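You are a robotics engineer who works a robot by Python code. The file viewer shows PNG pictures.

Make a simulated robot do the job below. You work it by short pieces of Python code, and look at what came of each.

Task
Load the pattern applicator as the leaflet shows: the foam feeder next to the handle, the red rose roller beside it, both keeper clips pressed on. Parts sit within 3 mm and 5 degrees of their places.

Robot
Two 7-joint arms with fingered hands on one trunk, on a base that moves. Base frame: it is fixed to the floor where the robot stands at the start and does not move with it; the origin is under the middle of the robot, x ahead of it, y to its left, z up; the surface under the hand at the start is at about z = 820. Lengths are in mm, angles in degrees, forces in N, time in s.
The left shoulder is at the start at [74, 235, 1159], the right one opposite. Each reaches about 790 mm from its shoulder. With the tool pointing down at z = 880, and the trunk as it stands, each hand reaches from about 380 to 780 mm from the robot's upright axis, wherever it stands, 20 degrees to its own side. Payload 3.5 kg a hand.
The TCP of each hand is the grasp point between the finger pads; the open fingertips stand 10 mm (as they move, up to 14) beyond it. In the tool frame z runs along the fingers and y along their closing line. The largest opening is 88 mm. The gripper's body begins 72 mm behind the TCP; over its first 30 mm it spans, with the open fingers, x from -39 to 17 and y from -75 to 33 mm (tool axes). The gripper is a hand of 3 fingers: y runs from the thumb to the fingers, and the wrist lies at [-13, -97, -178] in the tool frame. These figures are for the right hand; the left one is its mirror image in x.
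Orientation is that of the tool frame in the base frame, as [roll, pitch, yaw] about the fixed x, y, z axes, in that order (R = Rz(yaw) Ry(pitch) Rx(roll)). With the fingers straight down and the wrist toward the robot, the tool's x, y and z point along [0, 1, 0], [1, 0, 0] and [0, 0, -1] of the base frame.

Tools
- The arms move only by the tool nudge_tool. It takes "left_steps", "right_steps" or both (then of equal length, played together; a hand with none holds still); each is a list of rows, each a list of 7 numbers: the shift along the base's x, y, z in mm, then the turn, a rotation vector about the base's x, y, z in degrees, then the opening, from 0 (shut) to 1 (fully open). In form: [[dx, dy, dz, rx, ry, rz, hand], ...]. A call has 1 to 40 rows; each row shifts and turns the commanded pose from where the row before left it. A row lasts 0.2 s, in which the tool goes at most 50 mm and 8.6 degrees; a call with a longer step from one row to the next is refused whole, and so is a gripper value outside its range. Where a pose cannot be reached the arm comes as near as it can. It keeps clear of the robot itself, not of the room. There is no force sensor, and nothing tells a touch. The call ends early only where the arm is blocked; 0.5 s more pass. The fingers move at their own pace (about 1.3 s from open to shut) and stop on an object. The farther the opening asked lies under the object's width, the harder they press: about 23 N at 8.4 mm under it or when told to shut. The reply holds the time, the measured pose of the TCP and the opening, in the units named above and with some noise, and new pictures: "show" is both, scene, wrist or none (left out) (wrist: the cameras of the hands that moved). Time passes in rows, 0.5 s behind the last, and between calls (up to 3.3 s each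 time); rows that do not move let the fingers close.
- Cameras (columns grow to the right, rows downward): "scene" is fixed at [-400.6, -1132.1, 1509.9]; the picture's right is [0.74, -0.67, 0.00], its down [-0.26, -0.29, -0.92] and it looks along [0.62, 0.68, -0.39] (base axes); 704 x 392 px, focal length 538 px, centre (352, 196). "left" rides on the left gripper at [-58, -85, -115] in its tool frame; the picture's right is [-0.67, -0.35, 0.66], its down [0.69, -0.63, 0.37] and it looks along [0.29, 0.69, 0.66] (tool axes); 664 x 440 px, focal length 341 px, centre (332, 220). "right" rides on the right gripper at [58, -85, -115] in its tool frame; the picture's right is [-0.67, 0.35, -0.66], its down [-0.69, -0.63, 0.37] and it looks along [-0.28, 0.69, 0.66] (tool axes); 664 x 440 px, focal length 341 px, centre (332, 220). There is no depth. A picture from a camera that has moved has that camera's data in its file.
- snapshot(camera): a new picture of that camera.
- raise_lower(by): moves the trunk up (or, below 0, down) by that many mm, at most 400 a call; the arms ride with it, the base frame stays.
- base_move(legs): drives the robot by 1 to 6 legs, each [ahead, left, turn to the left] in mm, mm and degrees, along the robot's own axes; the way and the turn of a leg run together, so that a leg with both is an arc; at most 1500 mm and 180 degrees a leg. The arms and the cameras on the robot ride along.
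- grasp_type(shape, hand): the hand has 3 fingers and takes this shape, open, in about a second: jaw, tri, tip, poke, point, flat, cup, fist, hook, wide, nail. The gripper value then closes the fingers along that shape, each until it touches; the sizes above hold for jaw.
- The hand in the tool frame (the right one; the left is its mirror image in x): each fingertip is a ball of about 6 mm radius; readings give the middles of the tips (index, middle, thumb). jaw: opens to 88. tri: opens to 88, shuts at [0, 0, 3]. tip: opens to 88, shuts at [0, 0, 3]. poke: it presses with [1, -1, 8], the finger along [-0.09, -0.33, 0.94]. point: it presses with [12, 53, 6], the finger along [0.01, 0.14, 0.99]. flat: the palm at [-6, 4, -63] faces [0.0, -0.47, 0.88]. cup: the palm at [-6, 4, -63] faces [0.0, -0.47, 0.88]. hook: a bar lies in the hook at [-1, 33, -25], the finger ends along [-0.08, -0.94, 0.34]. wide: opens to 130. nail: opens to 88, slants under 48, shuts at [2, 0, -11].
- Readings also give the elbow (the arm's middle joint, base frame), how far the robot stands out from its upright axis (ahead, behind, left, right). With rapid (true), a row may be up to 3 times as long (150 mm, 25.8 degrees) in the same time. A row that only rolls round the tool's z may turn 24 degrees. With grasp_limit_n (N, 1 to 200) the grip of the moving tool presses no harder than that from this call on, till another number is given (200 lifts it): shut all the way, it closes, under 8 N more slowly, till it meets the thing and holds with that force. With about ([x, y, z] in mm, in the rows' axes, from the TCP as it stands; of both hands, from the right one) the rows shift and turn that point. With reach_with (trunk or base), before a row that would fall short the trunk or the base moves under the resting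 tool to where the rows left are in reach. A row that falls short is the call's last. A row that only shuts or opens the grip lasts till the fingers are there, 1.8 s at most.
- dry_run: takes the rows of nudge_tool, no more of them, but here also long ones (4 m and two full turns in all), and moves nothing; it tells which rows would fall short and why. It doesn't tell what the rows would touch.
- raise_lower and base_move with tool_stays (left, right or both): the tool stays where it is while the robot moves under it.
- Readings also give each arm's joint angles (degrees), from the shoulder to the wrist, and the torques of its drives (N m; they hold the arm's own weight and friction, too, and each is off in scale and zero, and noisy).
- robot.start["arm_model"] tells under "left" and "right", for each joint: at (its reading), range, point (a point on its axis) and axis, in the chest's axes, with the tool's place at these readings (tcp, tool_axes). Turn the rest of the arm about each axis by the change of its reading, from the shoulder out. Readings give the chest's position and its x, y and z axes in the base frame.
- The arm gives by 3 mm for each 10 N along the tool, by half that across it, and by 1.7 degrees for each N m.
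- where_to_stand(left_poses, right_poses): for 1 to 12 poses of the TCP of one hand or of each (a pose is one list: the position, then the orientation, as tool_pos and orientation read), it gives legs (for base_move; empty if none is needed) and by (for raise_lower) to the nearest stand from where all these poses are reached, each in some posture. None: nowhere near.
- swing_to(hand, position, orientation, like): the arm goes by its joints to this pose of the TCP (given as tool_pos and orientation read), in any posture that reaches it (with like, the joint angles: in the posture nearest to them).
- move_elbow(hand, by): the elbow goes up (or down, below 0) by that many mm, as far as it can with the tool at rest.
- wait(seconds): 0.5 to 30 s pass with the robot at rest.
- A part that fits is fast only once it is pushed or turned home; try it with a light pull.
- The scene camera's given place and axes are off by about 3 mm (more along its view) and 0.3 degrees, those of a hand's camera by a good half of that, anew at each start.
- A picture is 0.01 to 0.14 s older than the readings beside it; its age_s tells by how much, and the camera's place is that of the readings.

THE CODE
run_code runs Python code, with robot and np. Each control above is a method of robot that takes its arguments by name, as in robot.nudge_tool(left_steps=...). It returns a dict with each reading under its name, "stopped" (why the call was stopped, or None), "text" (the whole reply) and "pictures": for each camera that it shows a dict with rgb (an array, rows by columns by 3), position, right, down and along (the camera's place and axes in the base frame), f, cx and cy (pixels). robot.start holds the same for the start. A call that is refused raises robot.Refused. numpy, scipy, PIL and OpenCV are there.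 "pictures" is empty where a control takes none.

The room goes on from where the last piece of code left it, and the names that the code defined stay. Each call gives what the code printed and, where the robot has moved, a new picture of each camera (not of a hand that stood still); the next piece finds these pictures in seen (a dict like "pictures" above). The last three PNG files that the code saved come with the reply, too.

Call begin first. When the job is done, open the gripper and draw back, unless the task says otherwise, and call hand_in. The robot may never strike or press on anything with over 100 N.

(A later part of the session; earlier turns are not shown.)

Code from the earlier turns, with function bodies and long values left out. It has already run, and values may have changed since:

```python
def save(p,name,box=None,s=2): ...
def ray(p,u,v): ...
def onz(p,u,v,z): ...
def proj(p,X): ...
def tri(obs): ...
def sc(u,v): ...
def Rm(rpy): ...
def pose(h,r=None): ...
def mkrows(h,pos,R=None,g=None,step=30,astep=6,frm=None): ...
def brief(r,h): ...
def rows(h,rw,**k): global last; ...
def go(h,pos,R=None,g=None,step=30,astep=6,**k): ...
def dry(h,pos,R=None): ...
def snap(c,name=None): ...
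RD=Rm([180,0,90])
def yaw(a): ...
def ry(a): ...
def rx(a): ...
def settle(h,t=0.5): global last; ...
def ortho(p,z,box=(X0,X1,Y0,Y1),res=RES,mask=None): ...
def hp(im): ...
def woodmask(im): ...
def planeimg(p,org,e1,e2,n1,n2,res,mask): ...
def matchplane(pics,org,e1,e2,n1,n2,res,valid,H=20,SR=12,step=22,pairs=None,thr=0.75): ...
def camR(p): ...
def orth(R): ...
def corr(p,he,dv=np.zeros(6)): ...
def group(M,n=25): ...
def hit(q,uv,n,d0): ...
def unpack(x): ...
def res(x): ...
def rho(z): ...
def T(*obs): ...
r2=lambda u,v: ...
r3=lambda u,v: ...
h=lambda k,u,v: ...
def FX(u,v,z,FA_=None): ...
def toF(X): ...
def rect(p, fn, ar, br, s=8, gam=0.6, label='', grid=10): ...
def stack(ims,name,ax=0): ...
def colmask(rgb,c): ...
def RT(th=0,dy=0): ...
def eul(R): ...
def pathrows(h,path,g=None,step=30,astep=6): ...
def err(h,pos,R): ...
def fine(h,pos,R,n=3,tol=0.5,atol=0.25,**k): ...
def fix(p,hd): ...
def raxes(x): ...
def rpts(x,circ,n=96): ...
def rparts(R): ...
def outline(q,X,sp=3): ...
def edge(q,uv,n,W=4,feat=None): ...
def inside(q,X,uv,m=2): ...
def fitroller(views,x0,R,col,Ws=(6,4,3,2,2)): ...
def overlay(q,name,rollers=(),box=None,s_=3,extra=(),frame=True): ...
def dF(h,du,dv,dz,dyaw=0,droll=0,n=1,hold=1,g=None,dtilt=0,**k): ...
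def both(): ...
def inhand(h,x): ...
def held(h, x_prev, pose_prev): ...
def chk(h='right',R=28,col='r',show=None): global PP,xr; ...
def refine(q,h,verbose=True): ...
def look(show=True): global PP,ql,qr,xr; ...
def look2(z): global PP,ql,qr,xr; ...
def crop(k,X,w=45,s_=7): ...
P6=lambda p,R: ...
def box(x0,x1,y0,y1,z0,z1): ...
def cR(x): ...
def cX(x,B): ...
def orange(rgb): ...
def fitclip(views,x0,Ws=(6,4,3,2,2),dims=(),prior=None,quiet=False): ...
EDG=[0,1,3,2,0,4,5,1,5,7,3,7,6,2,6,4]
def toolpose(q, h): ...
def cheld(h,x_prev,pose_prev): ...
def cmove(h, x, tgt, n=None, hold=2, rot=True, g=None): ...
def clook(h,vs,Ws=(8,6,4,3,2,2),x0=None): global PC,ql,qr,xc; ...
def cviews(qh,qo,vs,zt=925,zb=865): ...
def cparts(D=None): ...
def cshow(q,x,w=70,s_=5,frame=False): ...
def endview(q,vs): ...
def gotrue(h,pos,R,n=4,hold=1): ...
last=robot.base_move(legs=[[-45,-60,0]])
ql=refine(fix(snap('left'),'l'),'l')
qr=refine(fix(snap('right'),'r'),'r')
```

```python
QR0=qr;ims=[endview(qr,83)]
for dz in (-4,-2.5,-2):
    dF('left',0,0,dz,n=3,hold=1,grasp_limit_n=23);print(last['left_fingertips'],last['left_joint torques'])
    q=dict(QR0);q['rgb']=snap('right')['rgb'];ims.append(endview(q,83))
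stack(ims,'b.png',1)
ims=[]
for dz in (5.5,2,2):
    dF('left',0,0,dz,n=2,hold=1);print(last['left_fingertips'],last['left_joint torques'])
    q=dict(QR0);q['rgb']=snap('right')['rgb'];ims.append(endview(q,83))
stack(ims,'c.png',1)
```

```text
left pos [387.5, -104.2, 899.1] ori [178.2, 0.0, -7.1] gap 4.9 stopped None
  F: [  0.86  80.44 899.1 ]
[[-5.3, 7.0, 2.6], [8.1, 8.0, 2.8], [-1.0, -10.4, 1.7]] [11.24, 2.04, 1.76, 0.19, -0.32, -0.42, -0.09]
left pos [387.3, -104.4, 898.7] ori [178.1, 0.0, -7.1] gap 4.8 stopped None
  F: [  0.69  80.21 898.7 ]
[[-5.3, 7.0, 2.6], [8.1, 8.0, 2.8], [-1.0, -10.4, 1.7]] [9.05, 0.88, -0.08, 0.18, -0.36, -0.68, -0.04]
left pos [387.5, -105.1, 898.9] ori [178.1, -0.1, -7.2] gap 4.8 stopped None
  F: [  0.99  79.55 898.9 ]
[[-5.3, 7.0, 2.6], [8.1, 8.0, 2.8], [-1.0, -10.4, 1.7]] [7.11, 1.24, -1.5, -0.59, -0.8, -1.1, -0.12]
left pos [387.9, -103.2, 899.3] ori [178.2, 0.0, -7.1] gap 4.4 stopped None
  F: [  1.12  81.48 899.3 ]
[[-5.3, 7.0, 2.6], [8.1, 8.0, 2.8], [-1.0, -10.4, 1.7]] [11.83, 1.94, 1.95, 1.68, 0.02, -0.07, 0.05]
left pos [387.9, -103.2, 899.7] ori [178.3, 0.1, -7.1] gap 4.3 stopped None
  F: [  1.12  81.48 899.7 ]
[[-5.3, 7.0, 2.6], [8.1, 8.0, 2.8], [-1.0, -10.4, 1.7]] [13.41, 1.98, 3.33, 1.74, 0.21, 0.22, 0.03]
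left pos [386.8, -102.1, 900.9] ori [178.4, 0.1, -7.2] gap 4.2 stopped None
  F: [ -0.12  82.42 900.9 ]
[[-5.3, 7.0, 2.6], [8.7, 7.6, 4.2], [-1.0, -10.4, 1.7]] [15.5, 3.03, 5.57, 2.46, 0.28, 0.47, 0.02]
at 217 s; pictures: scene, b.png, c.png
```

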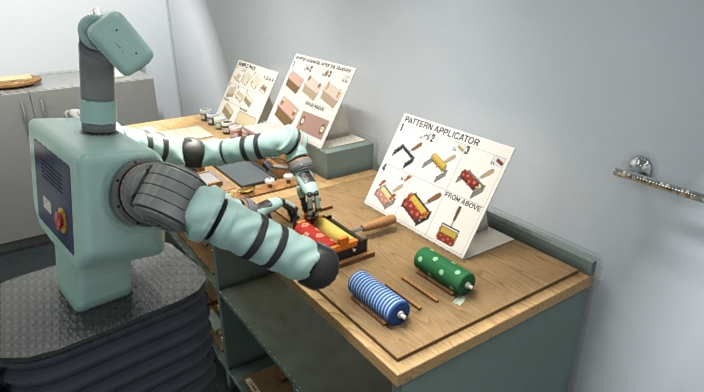

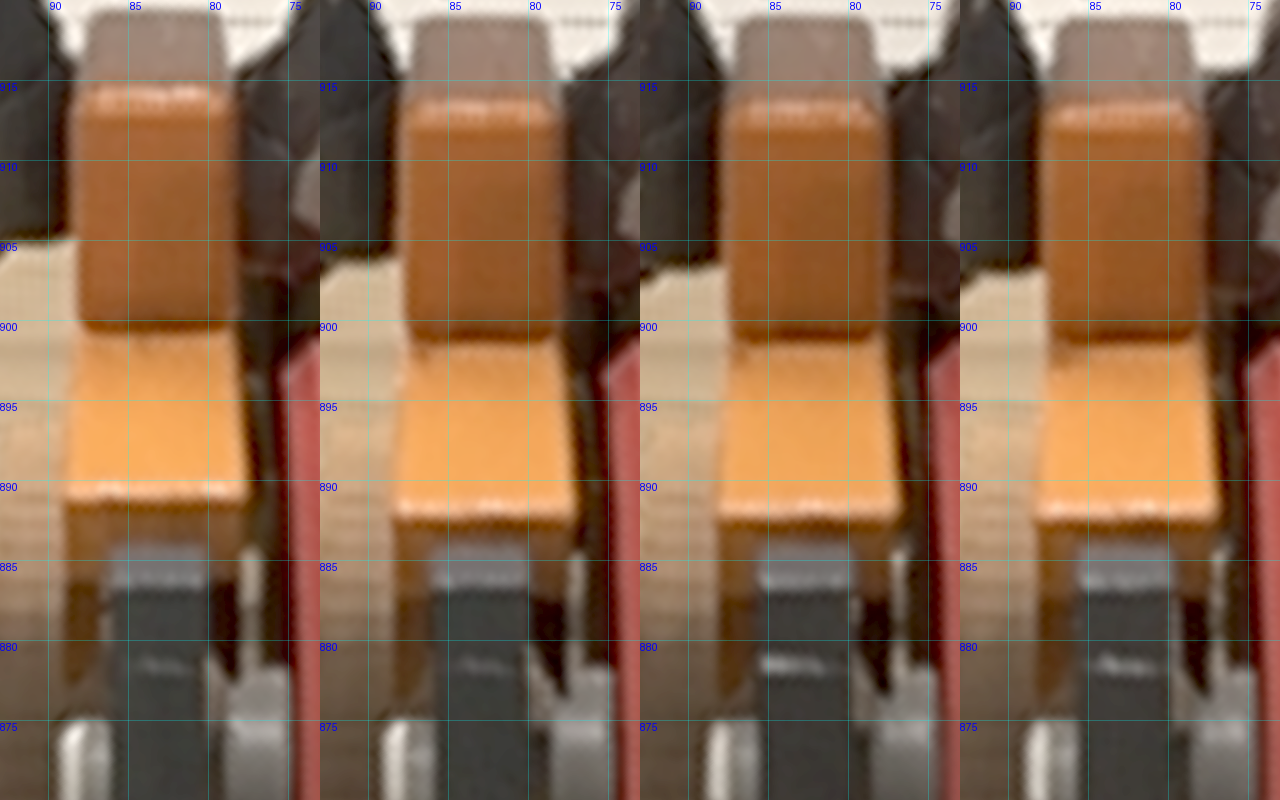

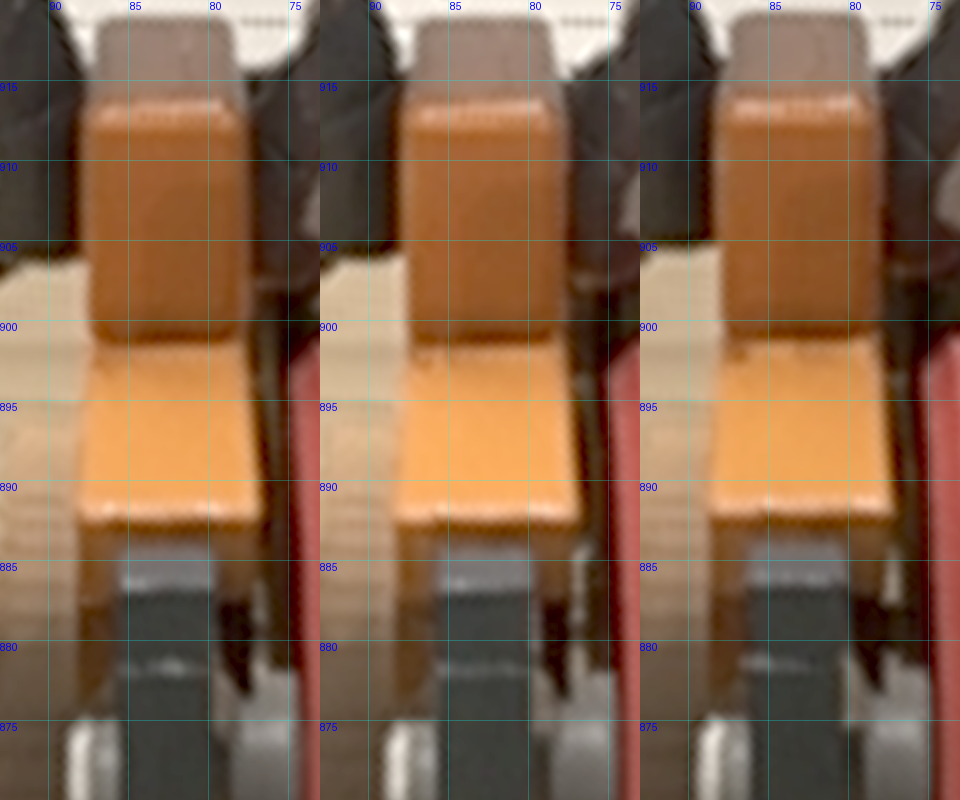

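```python
ims=[ims[1]]
dF('left',0,0,2,n=2,hold=1);print(last['left_fingertips'],last['left_joint torques'])
q=dict(QR0);q['rgb']=snap('right')['rgb'];ims.append(endview(q,83))
dF('left',0,0,-3.5,n=3,hold=1);print(last['left_fingertips'],last['left_joint torques'])
q=dict(QR0);q['rgb']=snap('right')['rgb'];ims.append(endview(q,83))
stack(ims,'c.png',1)
```

```text
left pos [388.4, -104.5, 902.5] ori [178.3, 0.1, -7.1] gap 4.1 stopped None
  F: [  1.79  80.26 902.5 ]
[[-5.3, 7.0, 2.6], [8.7, 7.6, 4.2], [-0.1, -11.1, 1.9]] [16.39, 2.5, 5.7, 1.86, 0.31, 0.36, -0.04]
left pos [388.0, -104.6, 899.9] ori [178.1, 0.1, -7.1] gap 4.1 stopped None
  F: [  1.41  80.11 899.9 ]
[[-5.3, 7.0, 2.6], [8.7, 7.6, 4.2], [-0.1, -11.1, 1.9]] [14.38, 1.85, 4.35, 1.61, 0.22, 0.3, -0.01]
at 218 s; pictures: scene, c.png
```

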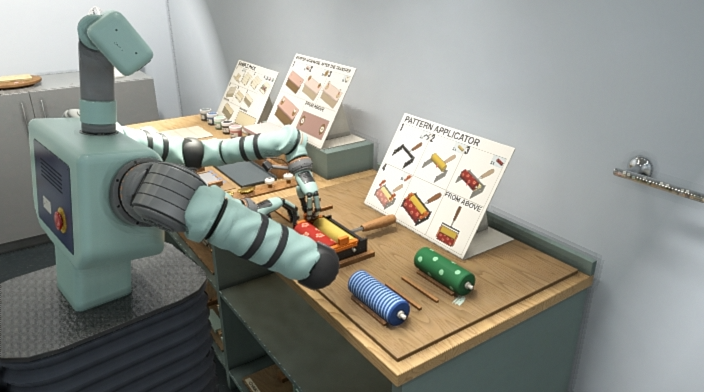

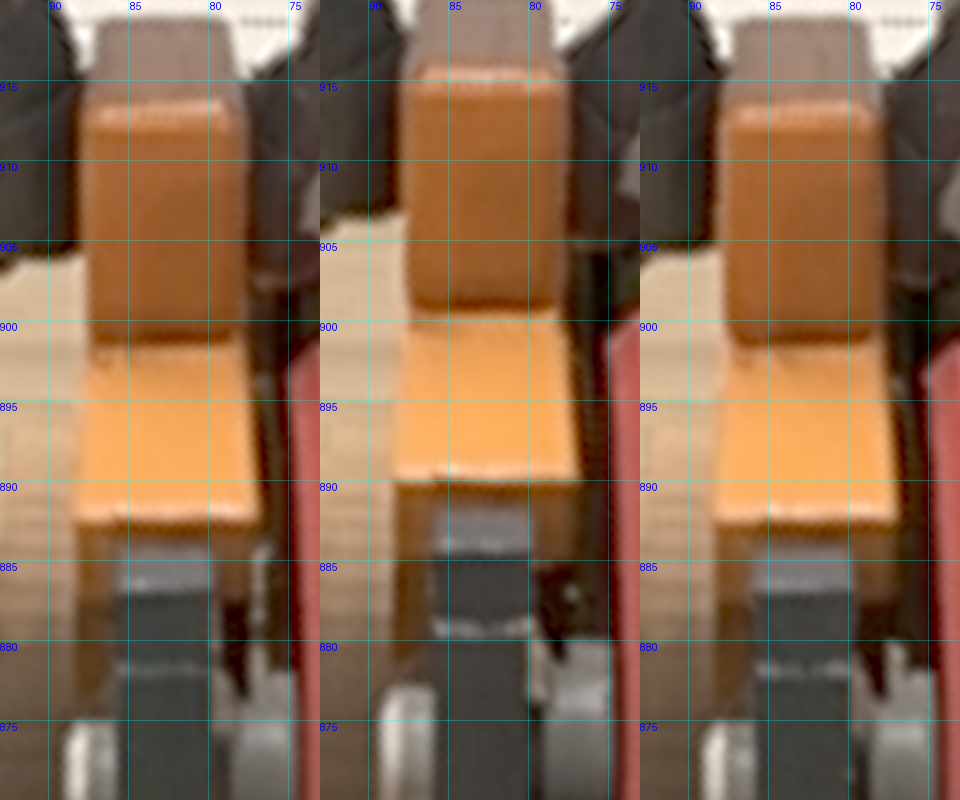

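```python
rows('left',[[0,0,-0.5,0,0,0,0.18],[0,0,0,0,0,0,0.3],[0,0,0,0,0,0,0.3]])
dF('left',0,0,80,n=5,hold=0)
go('left',[345,-10,1030],ry(8)*yaw(-15)*RD,g=1.0,astep=6)
go('right',FX(-75,10,955),RT(25),step=15)
go('right',FX(-40,-60,985),RT(10))
go('right',[350,-340,1030],ry(5)*yaw(15)*RD,g=1.0);settle('right',2);brief(last,'left')
ql=refine(fix(snap('left'),'l'),'l');qr=refine(fix(snap('right'),'r'),'r')
fitroller([ql,qr],[-26.9,0,864,0,0],28,'r',Ws=(3,2,2));fitroller([ql,qr],[26.9,0,864,0,0],25.2,'y',Ws=(3,2,2))
xl=fitclip([ql,qr],[0,83,887.5,0,0,0],Ws=(3,2,2));xrr=fitclip([ql,qr],[0,-83,887.5,0,0,0],Ws=(3,2,2))
ex=[cX(x,cparts()[0])[EDG] for x in([0,83,887.5,0,0,0],[0,-83,887.5,0,0,0])]
RO=[([-26.9,0,864,0,0],28),([26.9,0,864,0,0],25.2)]
overlay(ql,'a.png',RO,(364,0,664,300),4,extra=ex,frame=False);overlay(qr,'b.png',RO,(0,0,330,300),4,extra=ex,frame=False)
save(snap('scene'),'c.png',(200,110,540,350),4)
```

```text
left pos [387.9, -104.8, 899.7] ori [178.3, 0.0, -7.1] gap 25.6 stopped None
left pos [388.0, -102.2, 979.4] ori [178.3, 0.0, -7.1] gap 25.6 stopped None
  F: [  1.08  82.49 979.4 ]
left pos [343.8, -11.4, 1030.2] ori [-172.5, 2.2, 75.3] gap 83.1 stopped None
right pos [302.8, -163.7, 954.8] ori [155.0, 0.2, 81.7] gap 16.1 stopped None
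right pos [327.9, -237.6, 985.9] ori [169.9, 0.0, 82.4] gap 16.1 stopped None
right pos [349.6, -340.7, 1029.2] ori [-175.5, -1.5, 104.9] gap 81.2 stopped None
right pos [349.6, -340.5, 1029.2] ori [-175.5, -1.2, 104.7] gap 81.3 stopped None
left pos [343.8, -12.1, 1030.6] ori [-172.4, 2.1, 75.2] gap 83.1 stopped None
refine 336 [-0.69 -0.41 -1.01 -0.06 -0.05  0.07] 0.0655236324555375
refine 248 [-0.18  1.62  1.25 -0.04  0.07 -0.09] 0.18038755710405496
roller u,v,z,yaw,roll [-26.48  -0.56 863.98   0.15   0.52] med 0.2 n 319  ends [-26.69  82.44 864.73] [-26.27 -83.55 863.23]
roller u,v,z,yaw,roll [ 28.08  -0.58 863.09   0.14   0.29] med 0.18 n 269  ends [ 27.87  82.42 863.52] [ 28.29 -83.58 862.67]
clip u,v,z,yaw,pitch,roll [  1.02  84.42 886.81  -0.41  -0.36  -2.63] med 0.31 n 208 base [ 388.21 -100.28  886.81]
clip u,v,z,yaw,pitch,roll [ -0.08 -82.63 889.8    0.37   0.5    1.38] med 0.25 n 105 base [ 363.98 -265.56  889.8 ]
at 235 s; pictures: scene, right, left, a.png, b.png, c.png
```

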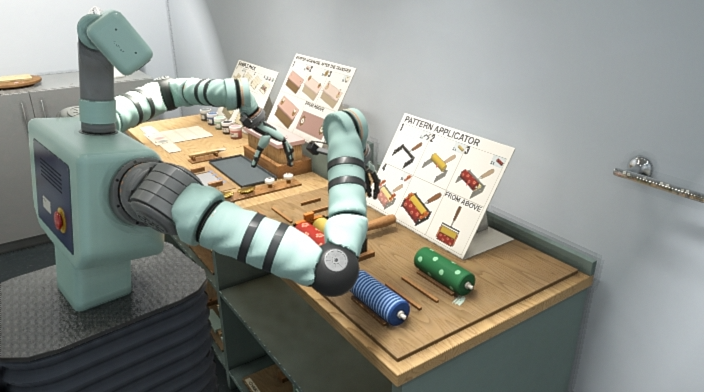

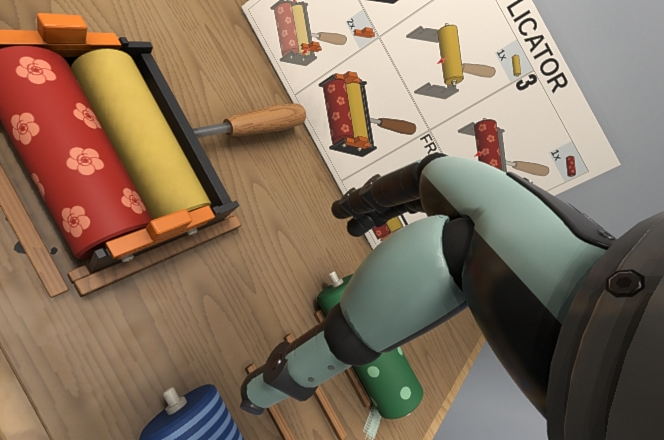

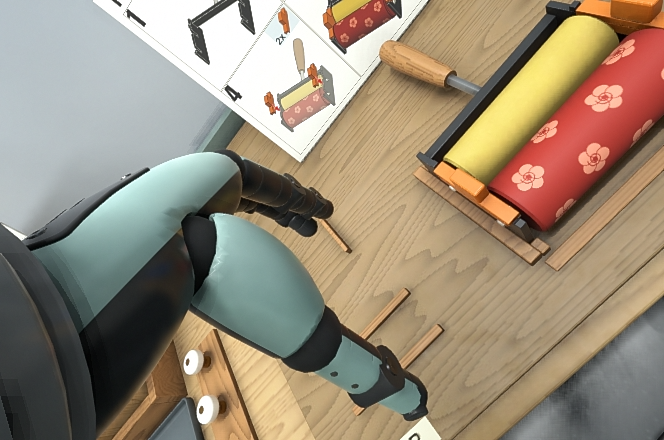

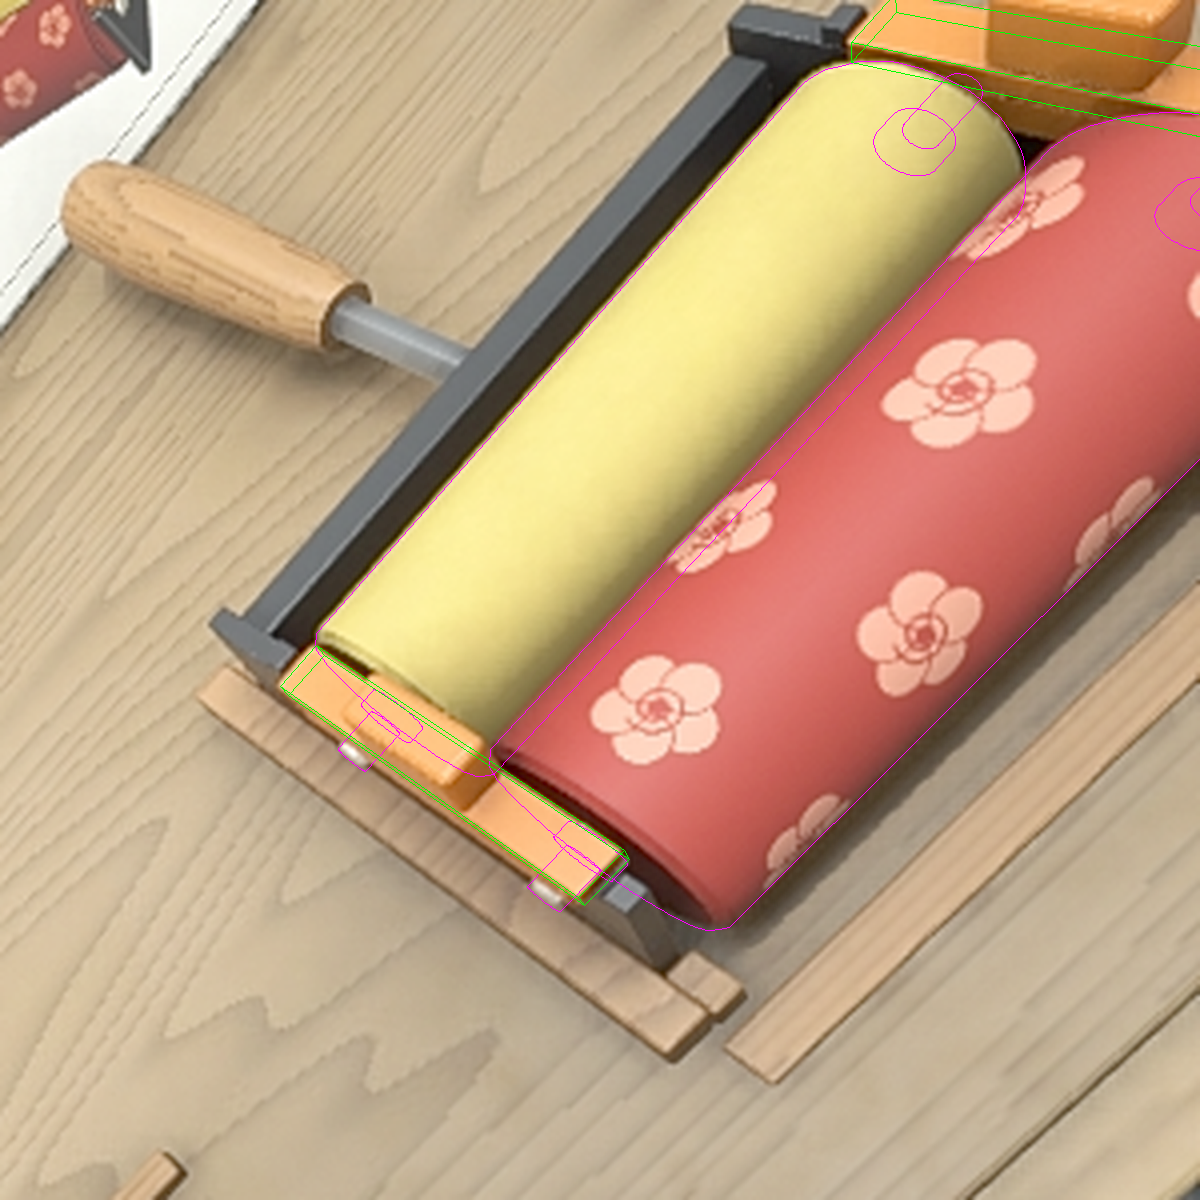

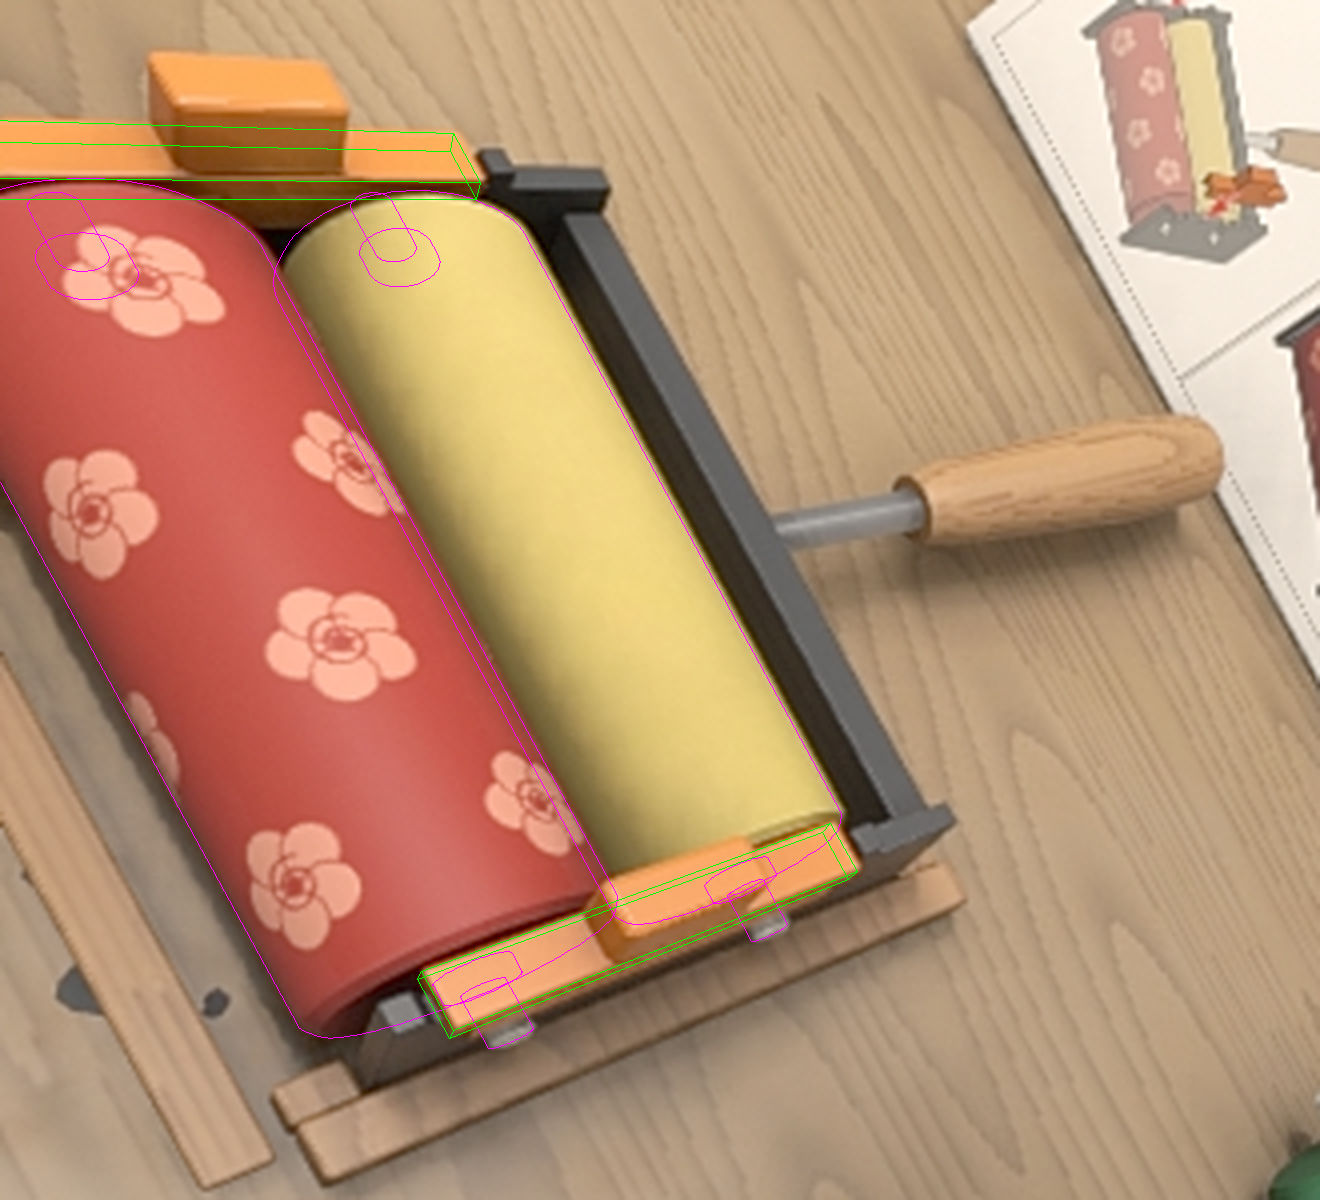

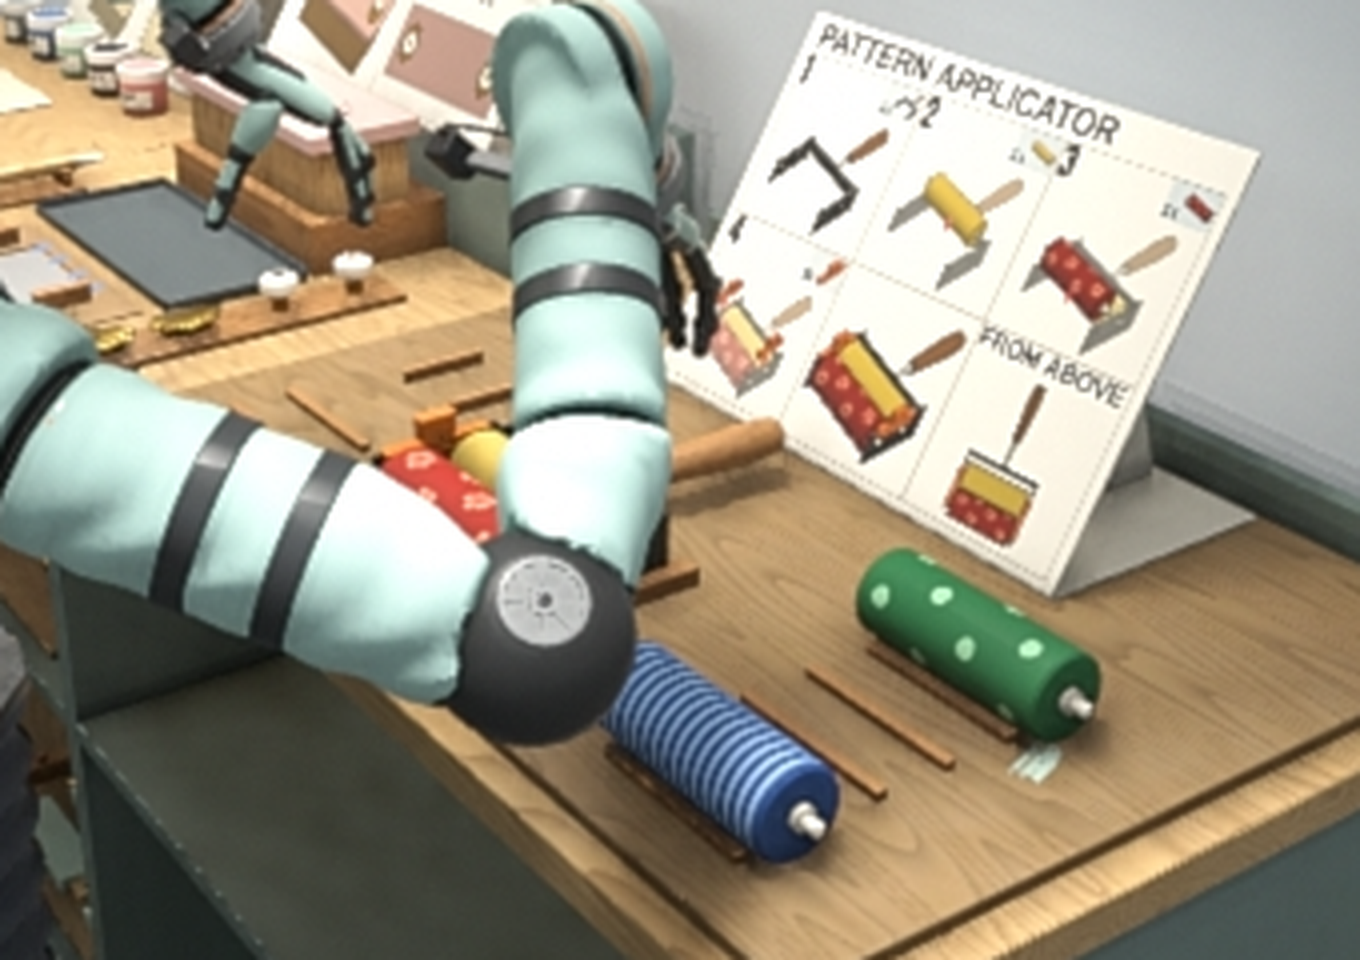

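Request:
hand_in()

```text
Handed in.
```

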